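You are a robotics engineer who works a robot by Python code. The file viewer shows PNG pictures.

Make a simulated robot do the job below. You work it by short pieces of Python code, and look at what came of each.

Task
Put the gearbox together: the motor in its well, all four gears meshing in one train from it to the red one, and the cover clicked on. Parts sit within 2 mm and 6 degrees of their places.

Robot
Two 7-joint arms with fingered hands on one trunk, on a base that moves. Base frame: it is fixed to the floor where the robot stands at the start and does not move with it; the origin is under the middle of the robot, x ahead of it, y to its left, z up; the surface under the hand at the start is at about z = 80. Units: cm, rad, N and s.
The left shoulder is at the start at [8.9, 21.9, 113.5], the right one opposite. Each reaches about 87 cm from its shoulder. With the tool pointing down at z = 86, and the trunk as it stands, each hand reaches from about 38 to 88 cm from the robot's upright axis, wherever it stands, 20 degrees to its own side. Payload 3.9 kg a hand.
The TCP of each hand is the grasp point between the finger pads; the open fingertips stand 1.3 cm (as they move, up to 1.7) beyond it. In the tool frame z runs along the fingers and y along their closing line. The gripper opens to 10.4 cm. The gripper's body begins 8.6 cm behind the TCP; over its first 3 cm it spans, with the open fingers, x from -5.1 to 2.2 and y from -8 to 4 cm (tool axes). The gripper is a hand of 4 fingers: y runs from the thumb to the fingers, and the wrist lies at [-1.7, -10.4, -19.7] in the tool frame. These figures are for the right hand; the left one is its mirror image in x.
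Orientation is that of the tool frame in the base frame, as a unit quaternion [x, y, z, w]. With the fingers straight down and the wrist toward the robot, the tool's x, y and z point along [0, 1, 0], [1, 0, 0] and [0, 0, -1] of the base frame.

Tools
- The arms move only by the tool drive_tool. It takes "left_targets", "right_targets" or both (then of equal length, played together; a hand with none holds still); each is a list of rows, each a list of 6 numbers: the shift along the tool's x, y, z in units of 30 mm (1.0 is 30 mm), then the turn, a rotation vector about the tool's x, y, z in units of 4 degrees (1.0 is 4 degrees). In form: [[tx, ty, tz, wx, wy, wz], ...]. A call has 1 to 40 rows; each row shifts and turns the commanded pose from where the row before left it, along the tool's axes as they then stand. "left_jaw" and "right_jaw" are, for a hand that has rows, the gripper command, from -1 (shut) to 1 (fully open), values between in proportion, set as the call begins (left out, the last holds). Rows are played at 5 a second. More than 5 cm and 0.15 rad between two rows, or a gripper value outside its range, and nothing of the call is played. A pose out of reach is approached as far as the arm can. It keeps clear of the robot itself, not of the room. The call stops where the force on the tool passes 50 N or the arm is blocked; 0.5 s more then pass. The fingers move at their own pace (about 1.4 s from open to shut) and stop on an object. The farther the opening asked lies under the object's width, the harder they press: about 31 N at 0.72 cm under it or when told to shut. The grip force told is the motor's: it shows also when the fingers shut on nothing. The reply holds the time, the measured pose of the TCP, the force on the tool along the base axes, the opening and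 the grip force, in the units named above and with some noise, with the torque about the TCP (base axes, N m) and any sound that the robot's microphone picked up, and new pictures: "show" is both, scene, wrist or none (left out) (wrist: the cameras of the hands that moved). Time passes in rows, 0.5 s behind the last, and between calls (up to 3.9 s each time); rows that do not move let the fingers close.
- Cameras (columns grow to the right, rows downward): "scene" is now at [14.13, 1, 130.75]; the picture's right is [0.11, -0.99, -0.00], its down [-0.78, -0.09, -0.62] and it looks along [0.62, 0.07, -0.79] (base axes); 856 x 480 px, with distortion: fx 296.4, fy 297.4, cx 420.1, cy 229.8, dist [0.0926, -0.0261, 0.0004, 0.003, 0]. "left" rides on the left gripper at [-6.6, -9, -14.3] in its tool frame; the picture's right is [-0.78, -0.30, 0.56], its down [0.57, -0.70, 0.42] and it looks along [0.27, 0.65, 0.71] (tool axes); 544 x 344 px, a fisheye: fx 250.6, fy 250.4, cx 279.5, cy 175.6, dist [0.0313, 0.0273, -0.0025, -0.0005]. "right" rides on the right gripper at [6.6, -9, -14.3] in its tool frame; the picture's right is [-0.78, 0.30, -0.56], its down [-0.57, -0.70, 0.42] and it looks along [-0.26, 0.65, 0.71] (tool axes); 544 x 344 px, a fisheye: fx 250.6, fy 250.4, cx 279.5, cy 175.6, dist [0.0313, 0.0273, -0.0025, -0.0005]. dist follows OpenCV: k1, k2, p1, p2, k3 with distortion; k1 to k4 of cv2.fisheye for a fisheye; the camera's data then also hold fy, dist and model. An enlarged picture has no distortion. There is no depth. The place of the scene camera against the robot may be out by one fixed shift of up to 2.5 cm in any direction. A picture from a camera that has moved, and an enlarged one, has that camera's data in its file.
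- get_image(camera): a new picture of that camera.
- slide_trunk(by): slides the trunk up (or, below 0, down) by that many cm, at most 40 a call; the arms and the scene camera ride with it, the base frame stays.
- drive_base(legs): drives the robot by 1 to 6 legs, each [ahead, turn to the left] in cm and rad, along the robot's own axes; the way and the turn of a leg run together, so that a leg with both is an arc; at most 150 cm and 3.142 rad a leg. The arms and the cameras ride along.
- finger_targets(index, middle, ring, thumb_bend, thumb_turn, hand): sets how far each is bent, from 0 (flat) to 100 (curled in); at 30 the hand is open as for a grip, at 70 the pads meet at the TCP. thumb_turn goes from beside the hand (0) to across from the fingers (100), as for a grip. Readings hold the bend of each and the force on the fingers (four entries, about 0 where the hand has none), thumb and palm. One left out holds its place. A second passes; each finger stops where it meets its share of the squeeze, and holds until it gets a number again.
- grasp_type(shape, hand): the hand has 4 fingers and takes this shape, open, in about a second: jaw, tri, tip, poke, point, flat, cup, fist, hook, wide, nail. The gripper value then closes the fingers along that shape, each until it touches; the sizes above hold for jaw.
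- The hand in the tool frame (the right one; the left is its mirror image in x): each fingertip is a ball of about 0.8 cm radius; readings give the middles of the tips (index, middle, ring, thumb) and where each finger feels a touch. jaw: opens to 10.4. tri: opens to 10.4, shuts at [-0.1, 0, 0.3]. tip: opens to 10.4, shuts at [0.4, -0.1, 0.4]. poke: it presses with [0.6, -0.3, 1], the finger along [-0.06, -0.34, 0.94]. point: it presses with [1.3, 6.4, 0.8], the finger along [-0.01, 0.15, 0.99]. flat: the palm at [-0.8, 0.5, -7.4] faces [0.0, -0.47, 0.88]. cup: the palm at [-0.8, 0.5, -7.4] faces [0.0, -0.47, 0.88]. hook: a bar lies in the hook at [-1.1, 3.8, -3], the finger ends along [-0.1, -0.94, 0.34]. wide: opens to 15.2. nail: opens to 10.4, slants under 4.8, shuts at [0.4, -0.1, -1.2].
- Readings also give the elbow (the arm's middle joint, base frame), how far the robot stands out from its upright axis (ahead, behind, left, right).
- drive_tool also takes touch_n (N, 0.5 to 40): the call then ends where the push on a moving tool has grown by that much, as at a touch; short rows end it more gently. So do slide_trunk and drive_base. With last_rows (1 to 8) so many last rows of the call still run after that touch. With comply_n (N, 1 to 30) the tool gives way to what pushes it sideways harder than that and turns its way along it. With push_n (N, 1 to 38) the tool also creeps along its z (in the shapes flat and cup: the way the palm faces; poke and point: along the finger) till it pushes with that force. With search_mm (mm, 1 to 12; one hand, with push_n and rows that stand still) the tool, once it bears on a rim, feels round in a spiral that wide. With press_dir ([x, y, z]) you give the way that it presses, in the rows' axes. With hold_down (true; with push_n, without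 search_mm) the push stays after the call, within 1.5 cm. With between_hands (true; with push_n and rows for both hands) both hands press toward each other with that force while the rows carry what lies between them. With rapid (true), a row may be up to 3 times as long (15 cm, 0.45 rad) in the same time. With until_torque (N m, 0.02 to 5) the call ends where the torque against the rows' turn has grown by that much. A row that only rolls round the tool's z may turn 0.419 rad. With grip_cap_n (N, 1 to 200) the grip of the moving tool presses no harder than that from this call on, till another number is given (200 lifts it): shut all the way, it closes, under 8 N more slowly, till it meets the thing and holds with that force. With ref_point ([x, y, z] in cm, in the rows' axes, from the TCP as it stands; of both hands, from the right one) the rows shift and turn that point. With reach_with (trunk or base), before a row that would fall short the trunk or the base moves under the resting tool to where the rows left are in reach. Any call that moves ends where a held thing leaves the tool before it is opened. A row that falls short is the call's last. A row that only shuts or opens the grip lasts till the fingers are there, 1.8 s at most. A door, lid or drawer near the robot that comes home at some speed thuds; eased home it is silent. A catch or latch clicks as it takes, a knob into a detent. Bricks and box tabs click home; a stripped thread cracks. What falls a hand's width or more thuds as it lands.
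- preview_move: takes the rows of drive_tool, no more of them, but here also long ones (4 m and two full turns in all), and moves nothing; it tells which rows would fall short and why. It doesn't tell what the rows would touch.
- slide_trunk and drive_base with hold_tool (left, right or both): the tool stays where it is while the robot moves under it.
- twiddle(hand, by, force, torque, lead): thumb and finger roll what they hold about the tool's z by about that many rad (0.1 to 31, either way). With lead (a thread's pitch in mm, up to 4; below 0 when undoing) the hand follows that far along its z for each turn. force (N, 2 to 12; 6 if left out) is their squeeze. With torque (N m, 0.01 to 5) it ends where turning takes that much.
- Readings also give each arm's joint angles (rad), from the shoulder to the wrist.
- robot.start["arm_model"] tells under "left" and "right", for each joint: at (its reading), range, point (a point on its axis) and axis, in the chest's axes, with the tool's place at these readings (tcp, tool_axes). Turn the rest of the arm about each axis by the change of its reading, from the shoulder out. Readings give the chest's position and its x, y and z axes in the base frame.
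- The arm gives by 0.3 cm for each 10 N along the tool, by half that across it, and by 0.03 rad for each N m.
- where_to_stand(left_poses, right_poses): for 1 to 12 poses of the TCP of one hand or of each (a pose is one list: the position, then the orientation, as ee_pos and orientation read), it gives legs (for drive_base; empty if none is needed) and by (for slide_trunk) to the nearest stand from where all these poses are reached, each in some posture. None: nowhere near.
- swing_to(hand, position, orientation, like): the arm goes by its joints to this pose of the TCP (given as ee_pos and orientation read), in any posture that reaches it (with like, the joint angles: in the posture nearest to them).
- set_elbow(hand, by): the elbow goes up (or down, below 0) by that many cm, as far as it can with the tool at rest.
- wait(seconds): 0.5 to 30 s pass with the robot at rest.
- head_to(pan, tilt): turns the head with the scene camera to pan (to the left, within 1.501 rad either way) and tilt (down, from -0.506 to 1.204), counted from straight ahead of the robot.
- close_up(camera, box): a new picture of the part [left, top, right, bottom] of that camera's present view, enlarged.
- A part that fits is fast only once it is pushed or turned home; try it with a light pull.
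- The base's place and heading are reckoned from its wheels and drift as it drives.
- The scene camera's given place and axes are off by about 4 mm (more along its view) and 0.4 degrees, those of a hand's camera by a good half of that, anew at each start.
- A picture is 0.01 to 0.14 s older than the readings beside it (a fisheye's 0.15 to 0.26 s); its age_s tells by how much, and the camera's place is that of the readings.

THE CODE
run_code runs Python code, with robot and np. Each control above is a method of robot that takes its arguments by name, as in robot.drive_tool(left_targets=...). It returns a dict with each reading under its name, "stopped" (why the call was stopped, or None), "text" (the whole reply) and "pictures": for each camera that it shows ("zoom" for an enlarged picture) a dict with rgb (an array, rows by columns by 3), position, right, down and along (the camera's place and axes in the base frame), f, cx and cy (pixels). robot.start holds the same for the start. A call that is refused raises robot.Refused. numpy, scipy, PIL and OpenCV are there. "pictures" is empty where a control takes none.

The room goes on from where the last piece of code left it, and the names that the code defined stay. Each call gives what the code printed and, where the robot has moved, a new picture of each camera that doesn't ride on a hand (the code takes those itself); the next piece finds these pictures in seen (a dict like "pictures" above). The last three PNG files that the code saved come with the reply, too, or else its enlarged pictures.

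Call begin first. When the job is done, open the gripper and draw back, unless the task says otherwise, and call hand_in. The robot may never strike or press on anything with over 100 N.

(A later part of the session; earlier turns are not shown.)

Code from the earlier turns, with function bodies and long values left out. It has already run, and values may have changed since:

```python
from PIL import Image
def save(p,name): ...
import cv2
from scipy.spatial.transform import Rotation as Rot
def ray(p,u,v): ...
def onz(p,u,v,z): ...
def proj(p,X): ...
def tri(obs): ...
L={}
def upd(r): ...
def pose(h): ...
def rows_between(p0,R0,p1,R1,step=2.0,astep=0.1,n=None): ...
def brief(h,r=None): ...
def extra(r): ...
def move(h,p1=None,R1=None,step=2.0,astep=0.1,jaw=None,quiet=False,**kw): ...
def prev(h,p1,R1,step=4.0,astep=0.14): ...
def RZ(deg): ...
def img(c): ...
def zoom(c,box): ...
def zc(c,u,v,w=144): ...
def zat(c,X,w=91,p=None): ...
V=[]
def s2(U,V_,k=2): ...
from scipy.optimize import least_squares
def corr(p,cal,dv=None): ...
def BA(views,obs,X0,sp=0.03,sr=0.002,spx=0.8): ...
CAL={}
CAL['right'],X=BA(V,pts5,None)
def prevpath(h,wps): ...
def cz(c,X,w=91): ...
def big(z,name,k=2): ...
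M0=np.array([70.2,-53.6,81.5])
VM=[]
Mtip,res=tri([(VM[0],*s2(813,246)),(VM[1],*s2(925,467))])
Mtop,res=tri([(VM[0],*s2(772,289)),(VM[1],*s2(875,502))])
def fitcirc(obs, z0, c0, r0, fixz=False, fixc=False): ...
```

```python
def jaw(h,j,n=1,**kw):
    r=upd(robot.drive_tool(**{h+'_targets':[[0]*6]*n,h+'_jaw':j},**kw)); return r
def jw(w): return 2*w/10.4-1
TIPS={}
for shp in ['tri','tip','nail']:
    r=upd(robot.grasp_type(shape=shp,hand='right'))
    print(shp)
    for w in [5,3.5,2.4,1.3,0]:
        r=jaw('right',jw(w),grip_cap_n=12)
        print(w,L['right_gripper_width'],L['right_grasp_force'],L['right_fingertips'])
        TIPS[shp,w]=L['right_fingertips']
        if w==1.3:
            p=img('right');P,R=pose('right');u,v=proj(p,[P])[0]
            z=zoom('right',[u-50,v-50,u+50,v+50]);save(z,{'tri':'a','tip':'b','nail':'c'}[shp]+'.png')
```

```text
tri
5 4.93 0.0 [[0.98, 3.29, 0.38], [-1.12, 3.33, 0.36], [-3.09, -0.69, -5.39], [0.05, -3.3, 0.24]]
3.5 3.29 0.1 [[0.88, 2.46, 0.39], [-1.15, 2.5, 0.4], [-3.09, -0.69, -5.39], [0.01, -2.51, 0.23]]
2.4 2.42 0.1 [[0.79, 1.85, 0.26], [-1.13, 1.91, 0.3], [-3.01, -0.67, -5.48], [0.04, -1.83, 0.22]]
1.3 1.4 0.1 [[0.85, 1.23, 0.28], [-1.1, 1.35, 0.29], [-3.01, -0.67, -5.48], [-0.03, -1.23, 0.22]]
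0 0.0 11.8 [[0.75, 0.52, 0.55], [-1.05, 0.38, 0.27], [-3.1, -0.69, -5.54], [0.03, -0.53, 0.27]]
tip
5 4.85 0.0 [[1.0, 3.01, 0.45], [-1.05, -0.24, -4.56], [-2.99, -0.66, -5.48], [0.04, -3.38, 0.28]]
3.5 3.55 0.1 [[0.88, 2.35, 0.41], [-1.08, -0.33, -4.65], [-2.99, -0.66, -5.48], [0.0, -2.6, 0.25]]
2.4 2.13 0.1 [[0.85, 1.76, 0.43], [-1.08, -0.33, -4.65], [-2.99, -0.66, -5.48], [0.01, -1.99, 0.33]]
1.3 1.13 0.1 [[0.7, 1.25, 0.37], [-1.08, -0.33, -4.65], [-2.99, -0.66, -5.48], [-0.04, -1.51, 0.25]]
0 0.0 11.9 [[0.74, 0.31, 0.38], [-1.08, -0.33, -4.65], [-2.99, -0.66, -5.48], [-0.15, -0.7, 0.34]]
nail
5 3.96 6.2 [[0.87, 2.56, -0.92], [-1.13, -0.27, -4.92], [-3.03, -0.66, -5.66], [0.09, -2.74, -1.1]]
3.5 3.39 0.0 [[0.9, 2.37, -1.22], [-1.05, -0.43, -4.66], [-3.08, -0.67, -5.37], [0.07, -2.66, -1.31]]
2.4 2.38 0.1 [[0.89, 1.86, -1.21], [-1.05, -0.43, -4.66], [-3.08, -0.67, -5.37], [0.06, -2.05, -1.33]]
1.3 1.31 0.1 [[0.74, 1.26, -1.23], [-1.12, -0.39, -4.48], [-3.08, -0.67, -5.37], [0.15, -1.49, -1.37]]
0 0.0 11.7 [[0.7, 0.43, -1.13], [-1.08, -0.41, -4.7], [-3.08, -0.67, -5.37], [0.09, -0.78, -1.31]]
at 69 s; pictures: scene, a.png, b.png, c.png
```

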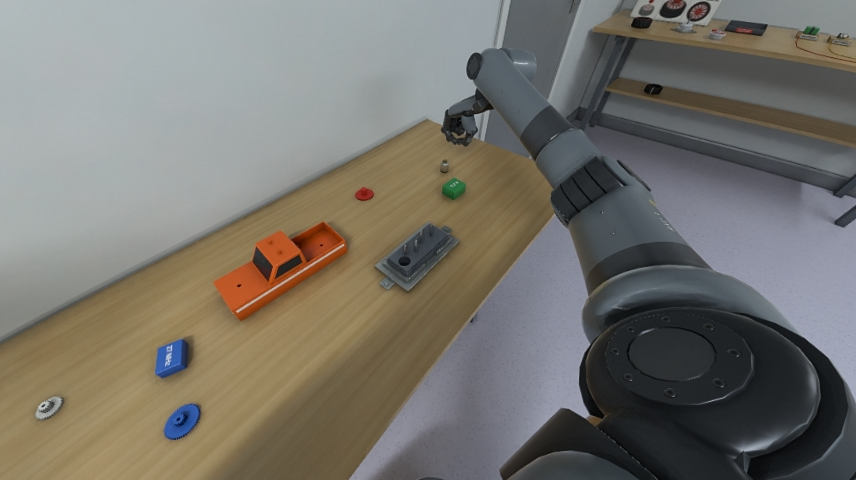

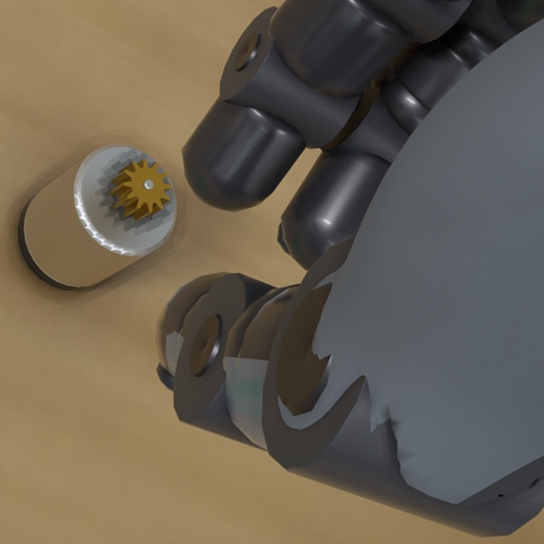

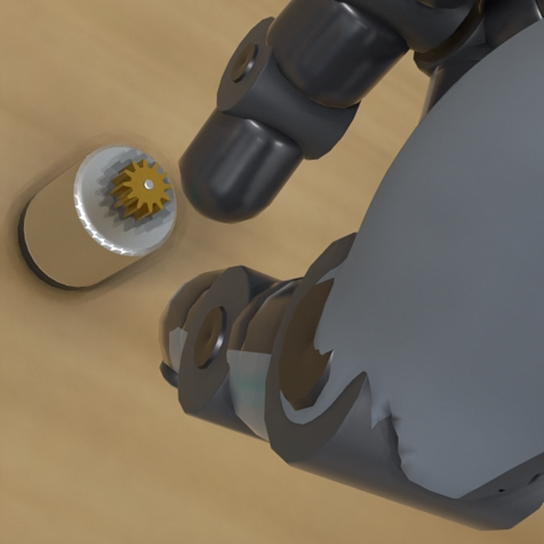

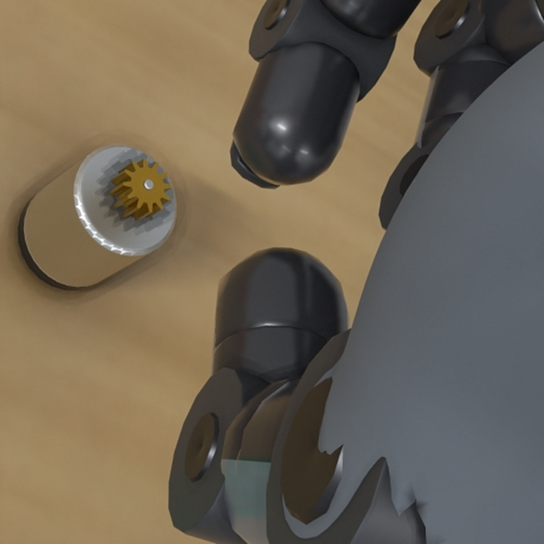

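```python
def fine(h,p,R,tol=0.04,n=3,**kw):
    p=np.array(p,float)
    for i in range(n):
        p0,R0=pose(h)
        if np.linalg.norm(p0-p)<tol and (R0.inv()*R).magnitude()<0.006: break
        r=move(h,p,R,step=1.0,astep=0.06,quiet=True,**kw)
        if r['stopped']: break
    brief(h)
def mark(z,Xs,name,k=2,rad=5,col=(0,255,0)):
    im=cv2.resize(z['rgb'],None,fx=k,fy=k,interpolation=cv2.INTER_CUBIC)
    for u,v in proj(z,Xs):
        c=(int(round((u+.5)*k-.5)),int(round((v+.5)*k-.5)))
        if abs(c[0])<5000 and abs(c[1])<5000: cv2.circle(im,c,rad,col,1)
    Image.fromarray(im).save(name)
def tipsW(h):
    P,R=pose(h); return P+R.apply(np.array(L[h+'_fingertips']))
r=upd(robot.grasp_type(shape='tri',hand='right'))
r=jaw('right',jw(4.6))
Rm=RZ(-20); MC=np.array([71.66,-55.37,0])
Pm=MC-Rm.apply([-0.12,0,0]); Pm[2]=86
move('right',Pm+[0,0,3],Rm); fine('right',Pm,Rm)
z=cz('right',[71.66,-55.37,84],120)
mark(z,np.r_[[Mtip],tipsW('right')],'a.png')
print(tipsW('right'))
```

```text
right t 73.0 pos [71.78, -55.33, 88.94] q [0.82, 0.573, 0.001, -0.004] F [-0.3, -0.7, 0.1] T [-0.01, 0.01, 0.04] w 4.54 g 0.1 stop None
  > right joints allow a turn about the tool's z of: [1.047, -0.349]
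right t 73.9 pos [71.69, -55.23, 86.02] q [0.819, 0.573, 0.001, 0.001] F [0.9, -0.1, 0.2] T [-0.02, -0.02, 0.05] w 4.54 g 0.0 stop None
[[ 75.012 -55.377  85.679]
 [ 74.207 -57.351  85.598]
 [ 70.002 -57.8    91.347]
 [ 68.743 -54.091  85.721]]
at 74 s; pictures: scene, a.png
```

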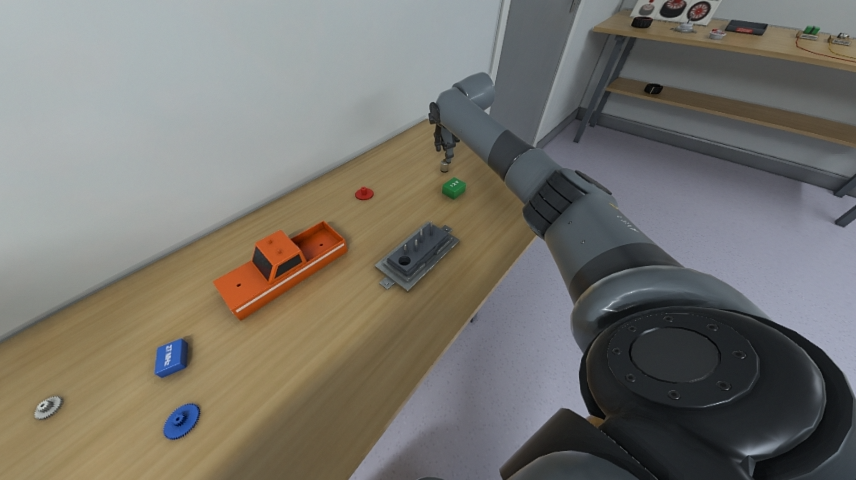

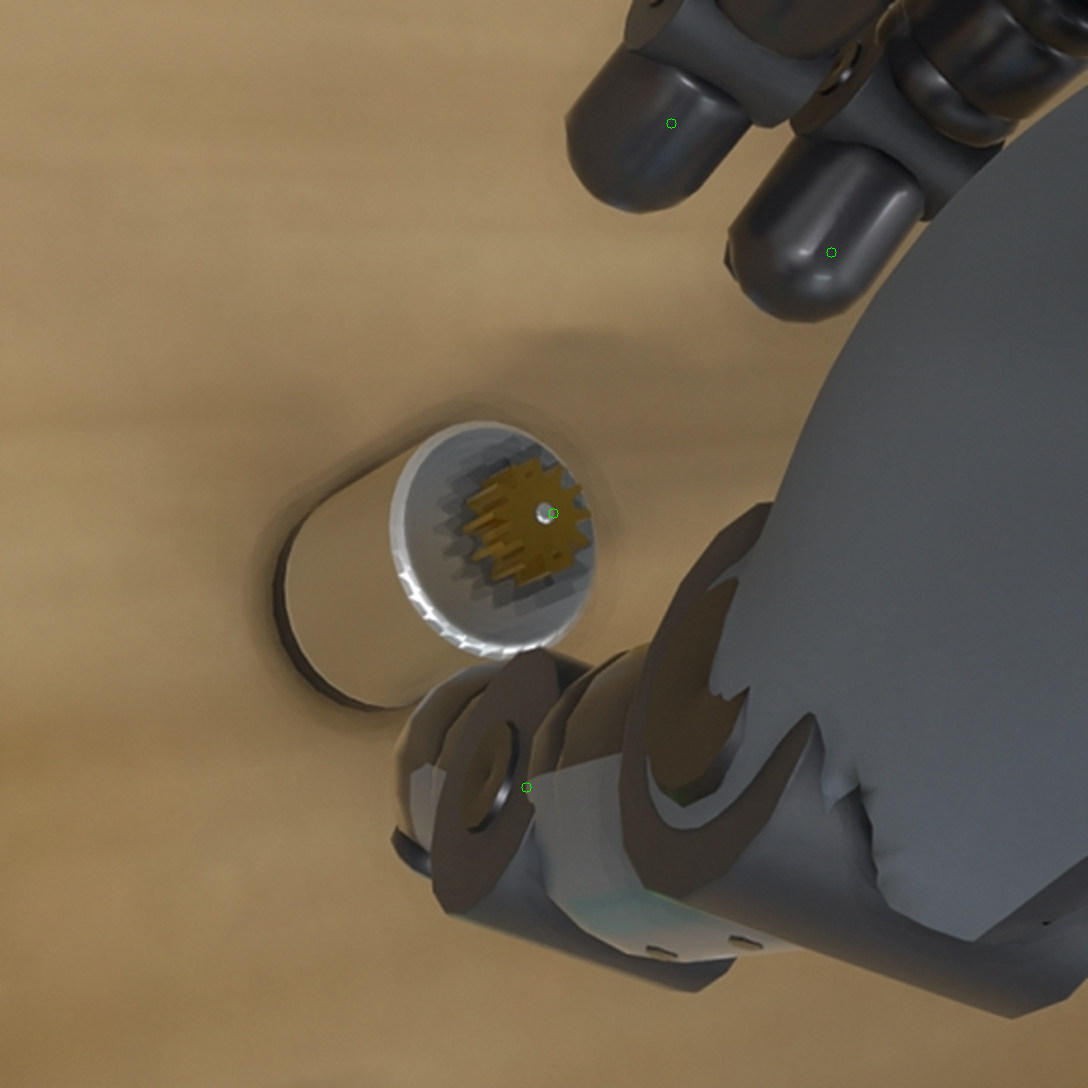

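```python
Pm[2]=82.75
r=move('right',Pm,Rm,step=0.6,touch_n=3); fine('right',Pm,Rm)
r=jaw('right',jw(3.2))
z=cz('right',[71.66,-55.37,82.7],100); big(z,'a.png')
r=jaw('right',-1,n=8,grip_cap_n=7); brief('right'); extra(r); print(L['right_fingertips'],L['right_finger forces'])
z=cz('right',[71.66,-55.37,82.7],100); big(z,'b.png')
```

```text
right t 75.6 pos [71.74, -55.19, 82.63] q [0.819, 0.574, -0.004, 0.001] F [-0.6, -0.5, -1.1] T [-0.02, 0.02, 0.01] w 4.54 g 0.0 stop None
  > right joints allow a turn about the tool's z of: [0.873, -0.349]
right t 77.4 pos [71.75, -55.29, 82.74] q [0.819, 0.574, 0.001, 0.0] F [0.1, -0.1, -0.2] T [0.05, -0.02, 0.02] w 4.54 g 0.0 stop None
right t 80.6 pos [71.77, -55.27, 82.74] q [0.819, 0.574, 0.001, -0.001] F [-0.8, -0.5, -0.5] T [-0.01, 0.04, 0.0] w 1.69 g 5.0 stop None
  > left_mean force: [0.1, -0.1, -0.07]
  > right_mean force: [-0.02, 0.03, 0.22]
  > right_touch: [[0.56, 1.09, 0.41], [-0.8, 1.06, 0.44], -, [0.01, -1.03, 0.37]]
  > right joints allow a turn about the tool's z of: [0.873, -0.349]
[[0.79, 1.43, 0.34], [-1.12, 1.57, 0.34], [-3.0, -0.64, -6.17], [0.07, -1.76, 0.34]] [2.0, 3.0, 0.1, 0.1, 5.1, 0.0]
at 81 s; pictures: scene, a.png, b.png
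```

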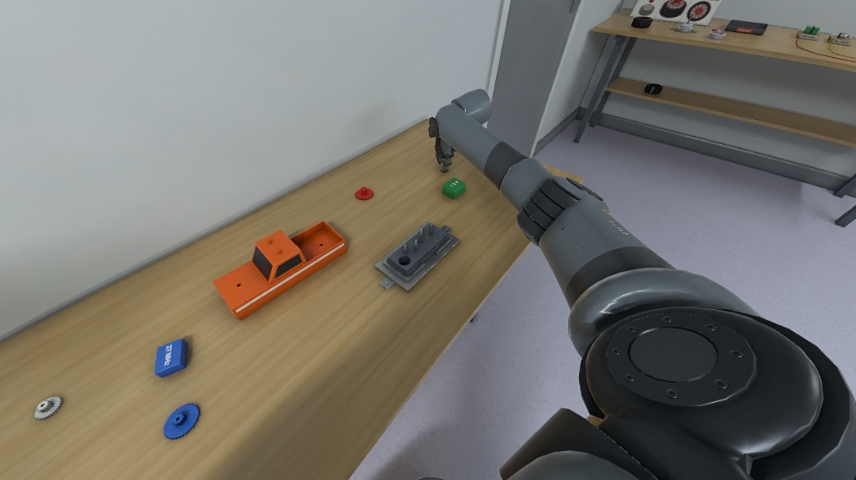

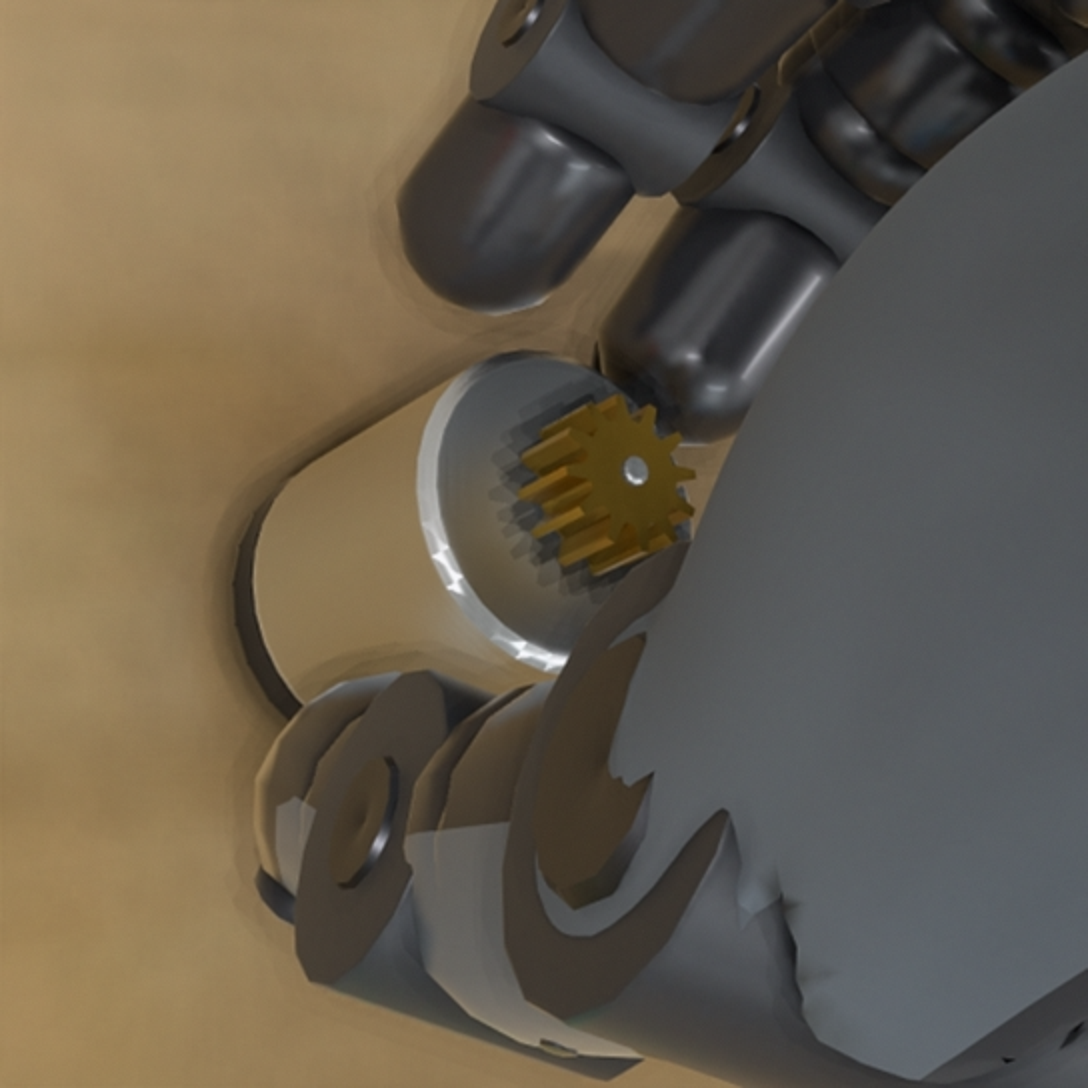

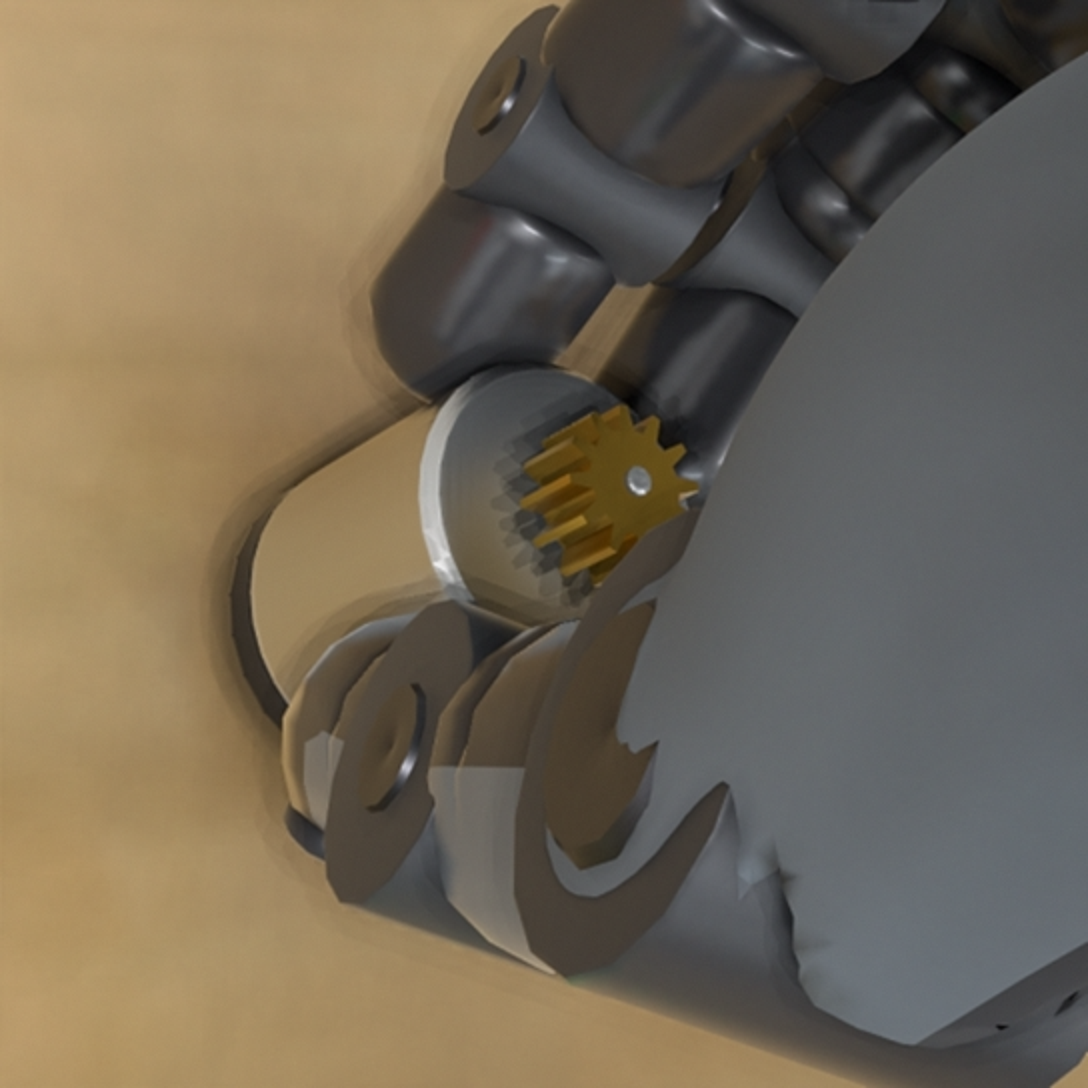

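```python
P,R=pose('right')
mt=onz(z,*s2(639,481),83.76); m_tool=R.inv().apply(mt-P); print(mt,m_tool)
r=jaw('right',-1,n=4,grip_cap_n=10); brief('right')
move('right',P+[0,0,2.4],Rm,step=0.8)
move('right',P+[0,0,10],Rm,step=1.5)
Rw=RZ(55)
Pw=X['well']-Rw.apply([m_tool[0],m_tool[1],0]); Pw[2]=92
move('right',Pw,Rw,step=2)
P,R=pose('right')
z=cz('right',P,100); big(z,'a.png'); print(proj(z,[P+R.apply(m_tool)])*2+.5)
```

```text
[ 71.692 -55.282  83.76 ] [-0.035 -0.07  -1.02 ]
right t 81.6 pos [71.78, -55.27, 82.76] q [0.819, 0.574, 0.001, 0.0] F [0.4, 0.7, 0.3] T [-0.02, 0.0, 0.01] w 1.55 g 7.5 stop None
right t 82.7 pos [71.67, -55.23, 85.06] q [0.819, 0.574, 0.001, -0.001] F [0.4, 0.3, -0.3] T [-0.03, -0.03, -0.01] w 1.54 g 7.3 stop None
  > right_touch: [[0.52, 1.07, 0.43], [-0.74, 1.09, 0.39], -, [-0.12, -1.16, 0.31]]
  > right joints allow a turn about the tool's z of: [0.873, -0.349]
right t 84.3 pos [71.78, -55.36, 92.8] q [0.819, 0.574, -0.004, 0.002] F [-0.1, 0.0, -0.3] T [0.0, -0.02, 0.02] w 1.54 g 7.9 stop None
  > right_touch: [[0.51, 1.06, 0.37], [-0.8, 1.09, 0.38], -, [-0.05, -1.13, 0.27]]
  > right joints allow a turn about the tool's z of: [1.047, -0.524]
right t 88.8 pos [46.98, -25.67, 92.05] q [0.298, 0.954, 0.002, 0.003] F [0.2, 0.0, -0.7] T [0.0, 0.03, 0.01] w 1.54 g 6.8 stop None
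  > right_touch: [[0.49, 1.03, 0.43], [-0.84, 1.18, 0.34], -, [-0.13, -1.1, 0.24]]
  > right joints allow a turn about the tool's z of: [2.618, -3.142]
[[645.769 498.687]]
at 89 s; pictures: scene, a.png
```

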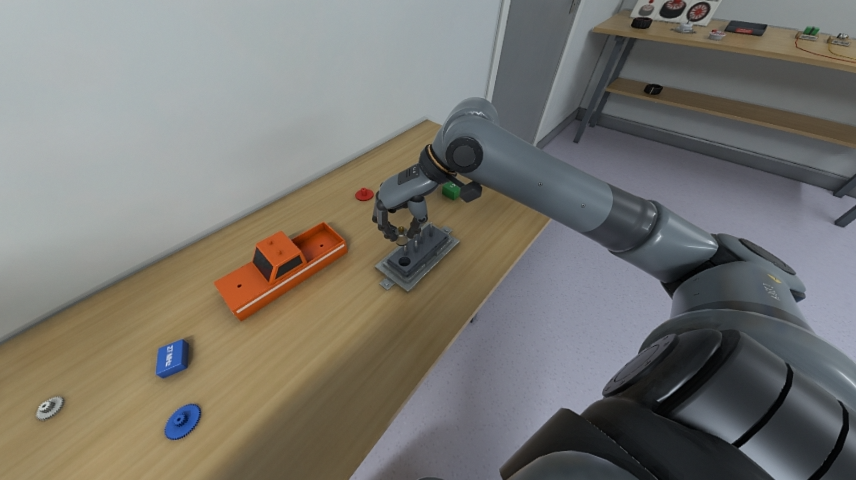

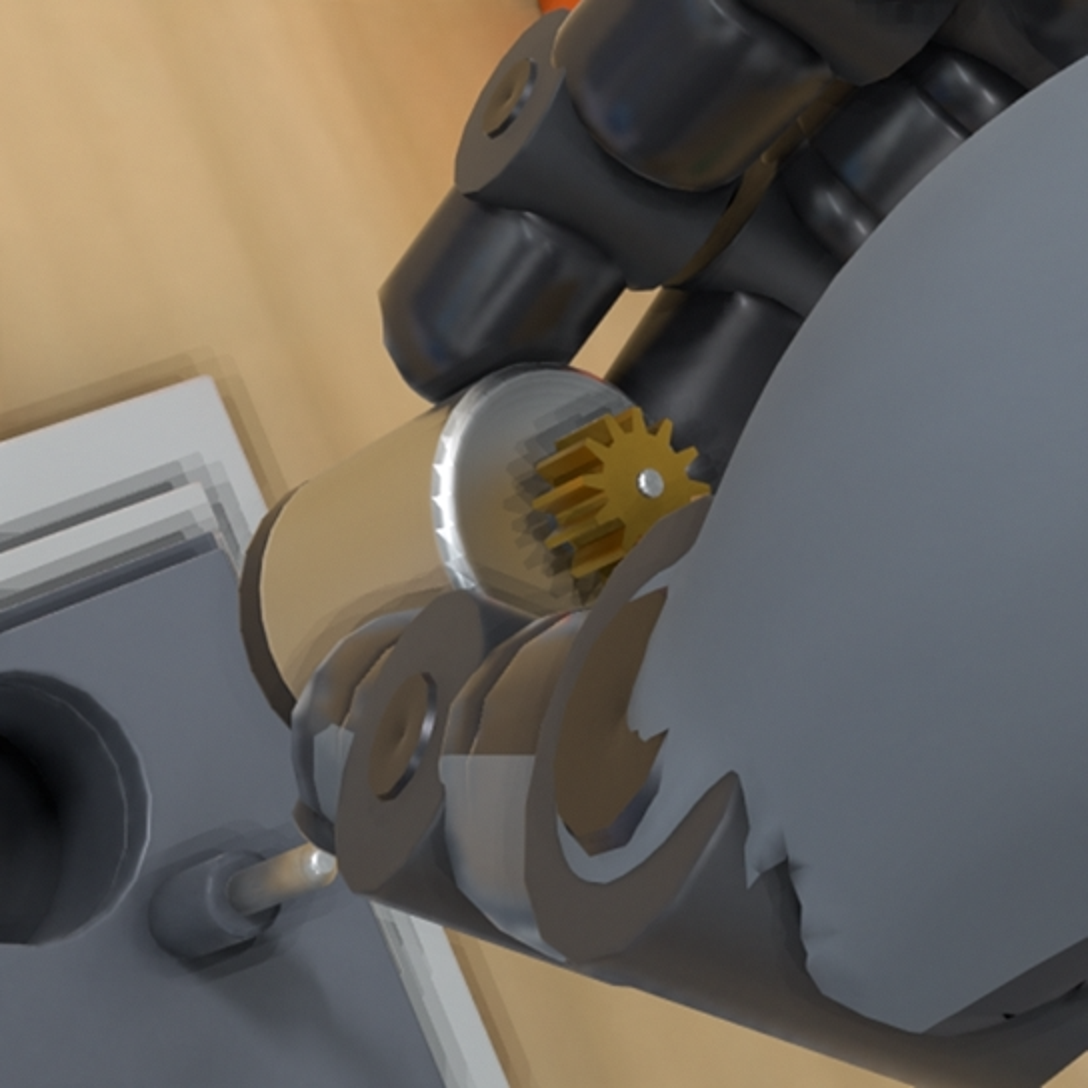

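```python
Pw[2]=86.3
move('right',Pw+[0,0,1.5],Rw,step=1); fine('right',Pw,Rw)
P,R=pose('right')
def circ(c,r,n=24,R=None):
    t=np.linspace(0,2*np.pi,n,endpoint=False); d=np.c_[r*np.cos(t),r*np.sin(t),0*t]
    return np.array(c)+(d if R is None else R.apply(d))
zr=cz('right',X['well']+[0,0,1.5],91)
mb=P+R.apply([m_tool[0],m_tool[1],2.6])
mark(zr,np.r_[circ(X['well'],1.27),circ(mb,1.18),[P+R.apply(m_tool)],[X['p1']]],'a.png',rad=3)
zs=zat('scene',X['well']+[0,0,1.5],100)
mark(zs,np.r_[circ(X['well'],1.27),circ(mb,1.18),[P+R.apply(m_tool)],[X['p1'],X['dNL'],X['plate'],X['plateFL']]],'b.png',rad=3)
```

```text
right t 90.2 pos [47.13, -25.95, 87.83] q [0.303, 0.953, 0.002, 0.002] F [0.8, 0.6, 0.1] T [0.0, -0.02, -0.02] w 1.55 g 7.4 stop None
  > right_touch: [[0.5, 1.0, 0.38], [-0.79, 1.11, 0.37], -, [-0.14, -1.13, 0.25]]
  > right joints allow a turn about the tool's z of: [1.745, -3.142]
right t 92.3 pos [47.12, -25.83, 86.34] q [0.299, 0.954, 0.003, 0.001] F [0.4, -1.0, -0.8] T [0.0, -0.01, -0.01] w 1.55 g 6.7 stop None
at 92 s; pictures: scene, a.png, b.png
```

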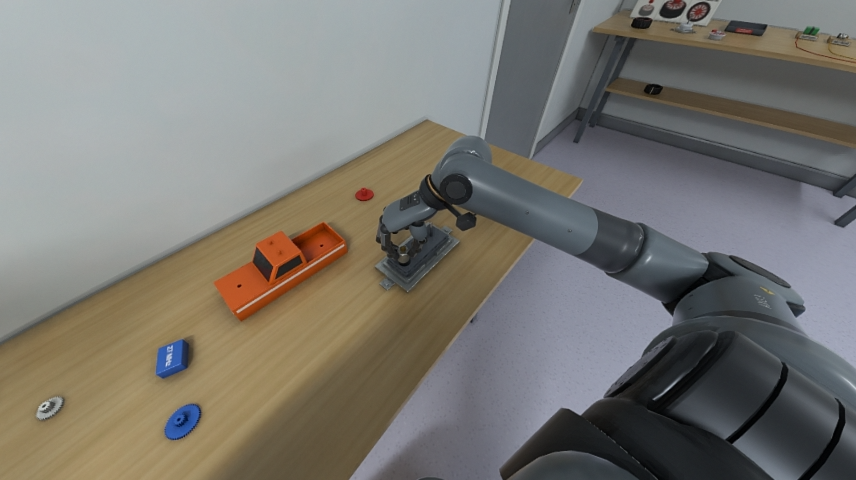

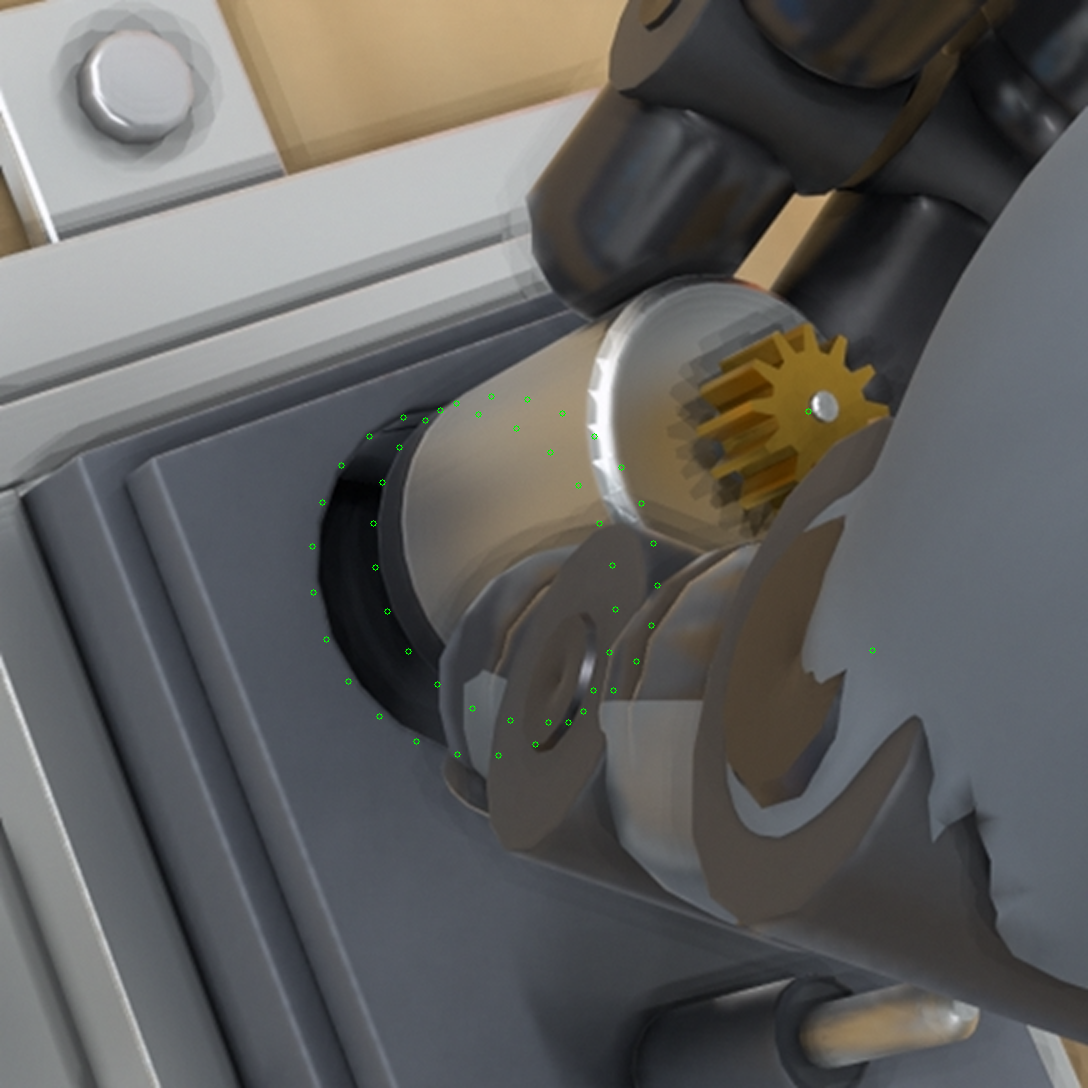

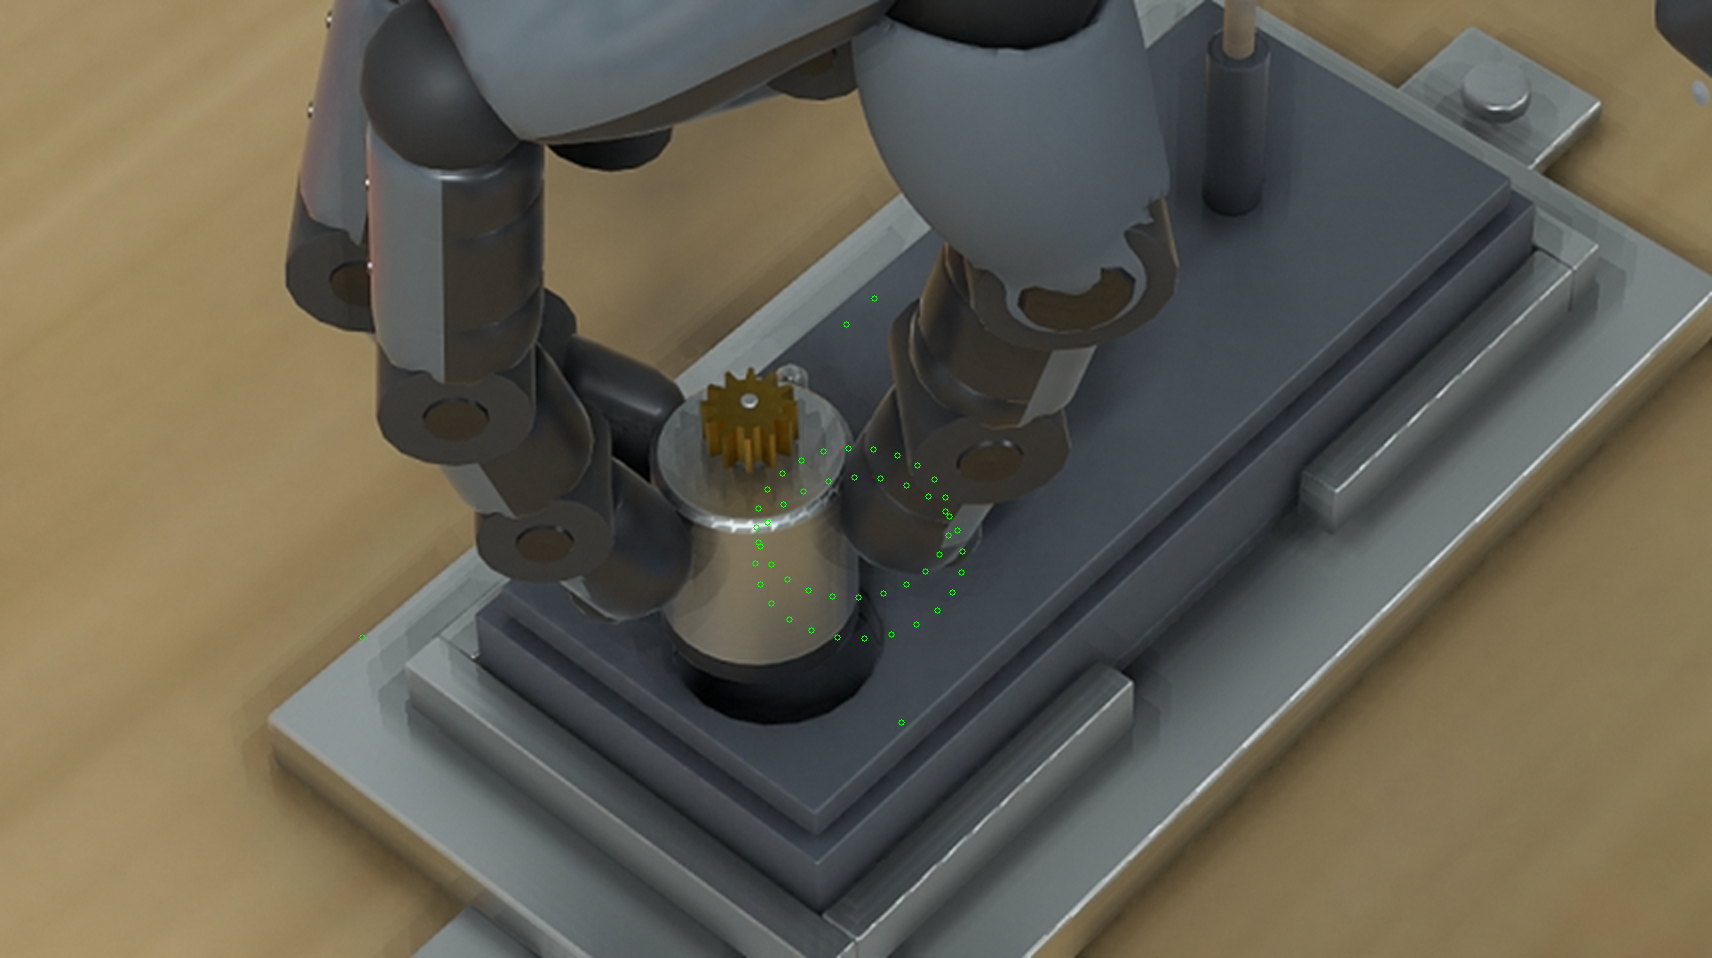

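```python
print(Pw)
Pw[:2]+=0.06*np.array([-0.56,-0.83])
fine('right',Pw,Rw,tol=0.05)
r=move('right',[Pw[0],Pw[1],84.6],Rw,step=0.12,touch_n=2.5)
zs=zat('scene',X['well']+[0,0,1.5],100); save(zs,'b.png')
zr=cz('right',X['well']+[0,0,1.5],91); save(zr,'a.png')
```

```text
[ 47.042 -25.83   86.3  ]
right t 93.8 pos [46.77, -25.82, 86.41] q [0.3, 0.954, 0.001, 0.001] F [-0.3, -0.5, -0.4] T [-0.01, -0.03, -0.01] w 1.43 g 7.2 stop None
right t 96.6 pos [47.11, -25.91, 85.38] q [0.3, 0.954, 0.0, 0.0] F [-0.9, -0.5, 0.0] T [0.04, 0.05, 0.0] w 1.49 g 8.8 stop stopped in row 12 (right hand): the force on the tool changed by as much as was asked; the commanded pose now lies on the row's line, as far along as the tool got
  > right_touch: [[0.53, 1.03, 0.34], [-0.87, 1.06, 0.39], -, [-0.15, -1.02, 0.26]]
  > right joints allow a turn about the tool's z of: [1.745, -3.142]
  > stopped in row 12 (right hand): the force on the tool changed by as much as was asked; the commanded pose now lies on the row's line, as far along as the tool got
at 97 s; pictures: scene, b.png, a.png
```

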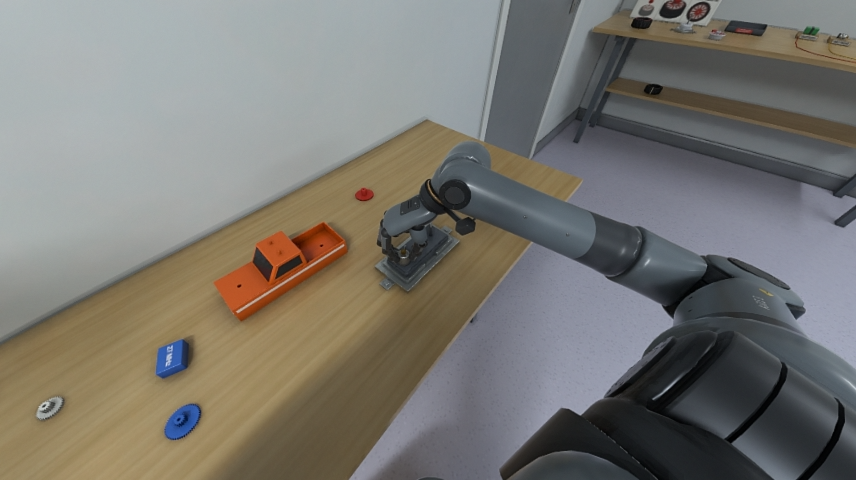

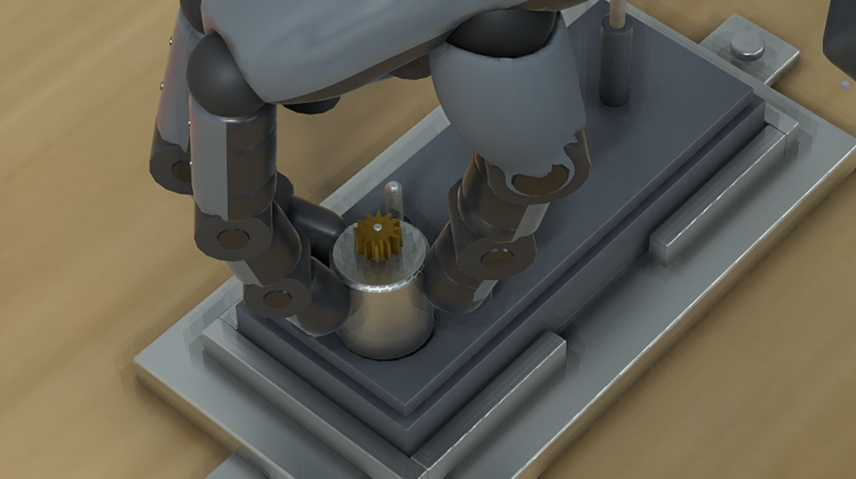

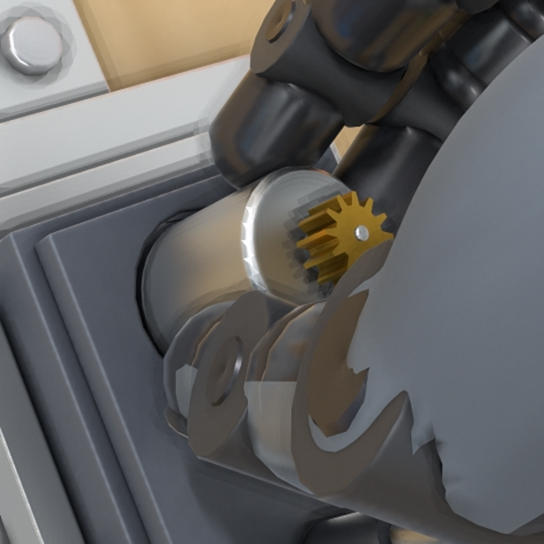

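```python
def rel(h,d,n=1,dR=None,pad=0,quiet=False,**kw):
    P,R=pose(h)
    R1=R if dR is None else Rot.from_rotvec(dR)*R
    rows=rows_between(P,R,P+np.array(d,float),R1,n=n)+[[0]*6]*pad
    r=upd(robot.drive_tool(**{h+'_targets':rows},**kw))
    if not quiet: brief(h); extra2(r,h)
    return r
def extra2(r,h):
    keys=set(robot.start.keys())
    o='left' if h=='right' else 'right'
    for ln in r['text'].split('\n'):
        if ln.split(':')[0] not in keys and 'joints allow' not in ln and not ln.startswith(o) and not ln.startswith('stopped in'): print('  >',ln)
r=rel('right',[-0.04,0,-0.75],n=8,touch_n=4,pad=3)
zs=zat('scene',X['well']+[0,0,1.5],100); save(zs,'b.png')
```

```text
right t 99.0 pos [46.94, -25.91, 84.82] q [0.3, 0.954, 0.001, 0.001] F [-2.9, -1.1, -0.2] T [0.0, 0.01, 0.01] w 1.66 g 10.4 stop None
  > right_mean force: [-2.65, -0.47, 0.63]
  > right_touch: [[0.5, 0.95, 0.37], [-0.8, 1.11, 0.42], -, [0.0, -1.15, 0.28]]
at 99 s; pictures: scene, b.png
```

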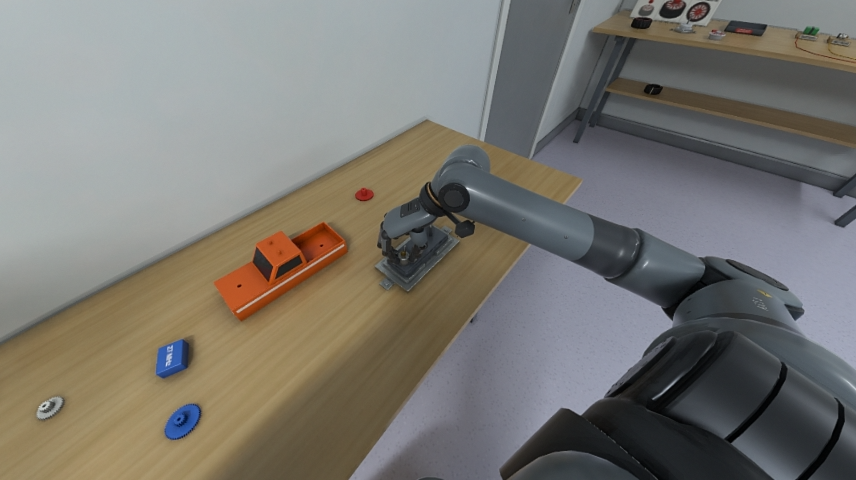

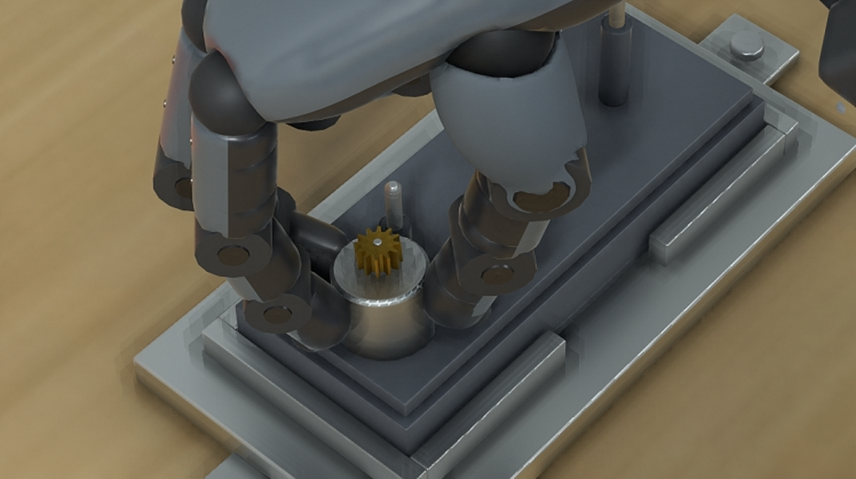

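```python
r=rel('right',[-0.08,-0.02,-0.35],n=5,touch_n=4,pad=3)
zs=zat('scene',X['well']+[0,0,1.5],100); save(zs,'a.png')
r=jaw('right',jw(3.0),n=3); brief('right'); extra2(r,'right')
zs=zat('scene',X['well']+[0,0,1.5],100); save(zs,'b.png')
```

```text
right t 100.8 pos [47.03, -25.8, 84.53] q [0.3, 0.954, 0.0, 0.001] F [-0.6, -0.3, 0.5] T [-0.05, 0.01, -0.01] w 1.48 g 8.6 stop stopped in row 6 (right hand): the force on the tool changed by as much as was asked; the commanded pose now lies on the row's line, as far along as the tool got
  > right_touch: [[0.47, 1.0, 0.42], [-0.85, 1.14, 0.43], -, [0.02, -1.21, 0.37]]
right t 102.4 pos [47.05, -25.8, 84.5] q [0.3, 0.954, 0.001, 0.001] F [0.0, -1.3, 0.6] T [-0.01, -0.02, 0.0] w 3.03 g 0.2 stop None
  > right_mean force: [-0.11, -0.23, 0.89]
  > right_touch: [-, -, -, [0.06, -2.74, 1.33]]
at 102 s; pictures: scene, a.png, b.png
```

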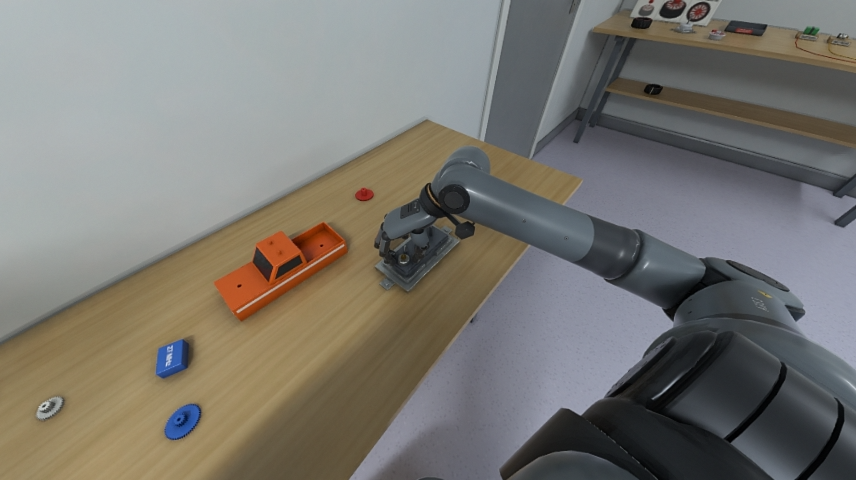

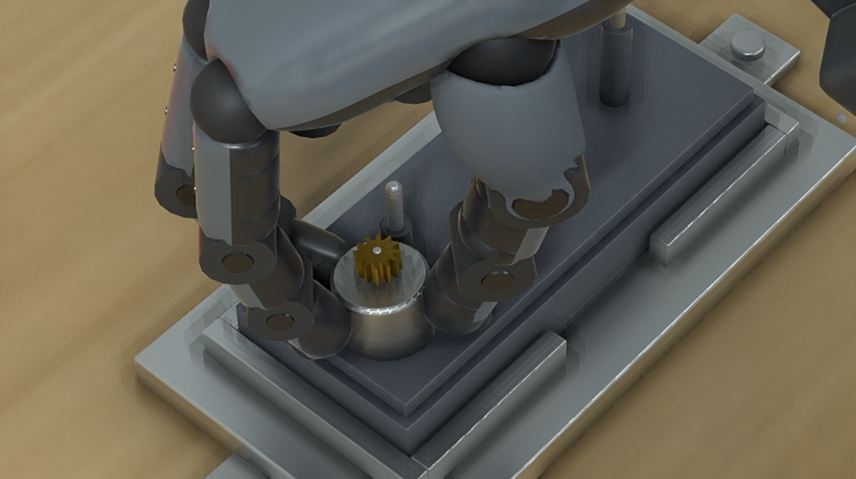

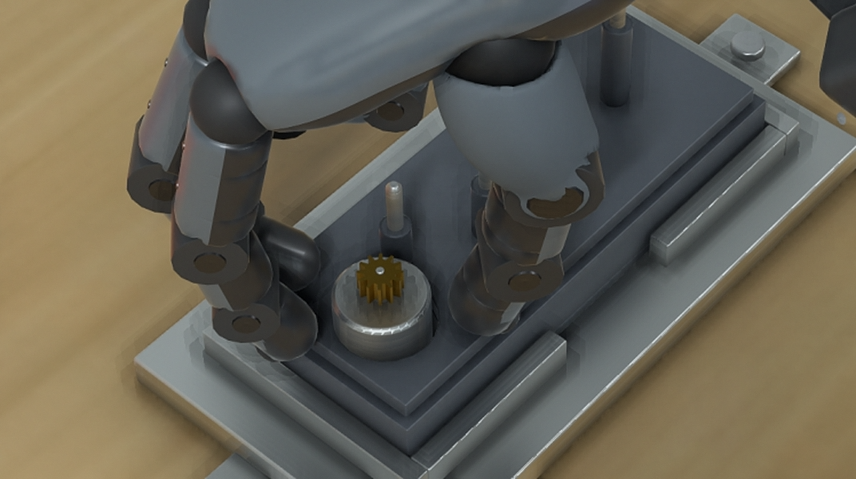

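```python
r=rel('right',[0,0,6],n=8)
VM=[]
T=np.array([47.7,-26.5,84.5])
for i,(R,off) in enumerate([(RZ(70),[4,2,7.]),(RZ(-10),[4,2.,7])]):
    r=move('right',T-R.apply(off),R,step=2.5,quiet=True)
    r=upd(robot.wait(seconds=0.5))
    z=cz('right',T); VM.append(z); big(z,'ab'[i]+'.png')
```

```text
right t 104.4 pos [46.93, -25.75, 90.53] q [0.3, 0.954, 0.001, 0.001] F [-0.1, -0.1, -0.8] T [-0.03, -0.01, -0.01] w 2.95 g 0.0 stop None
at 110 s; pictures: scene, a.png, b.png
```

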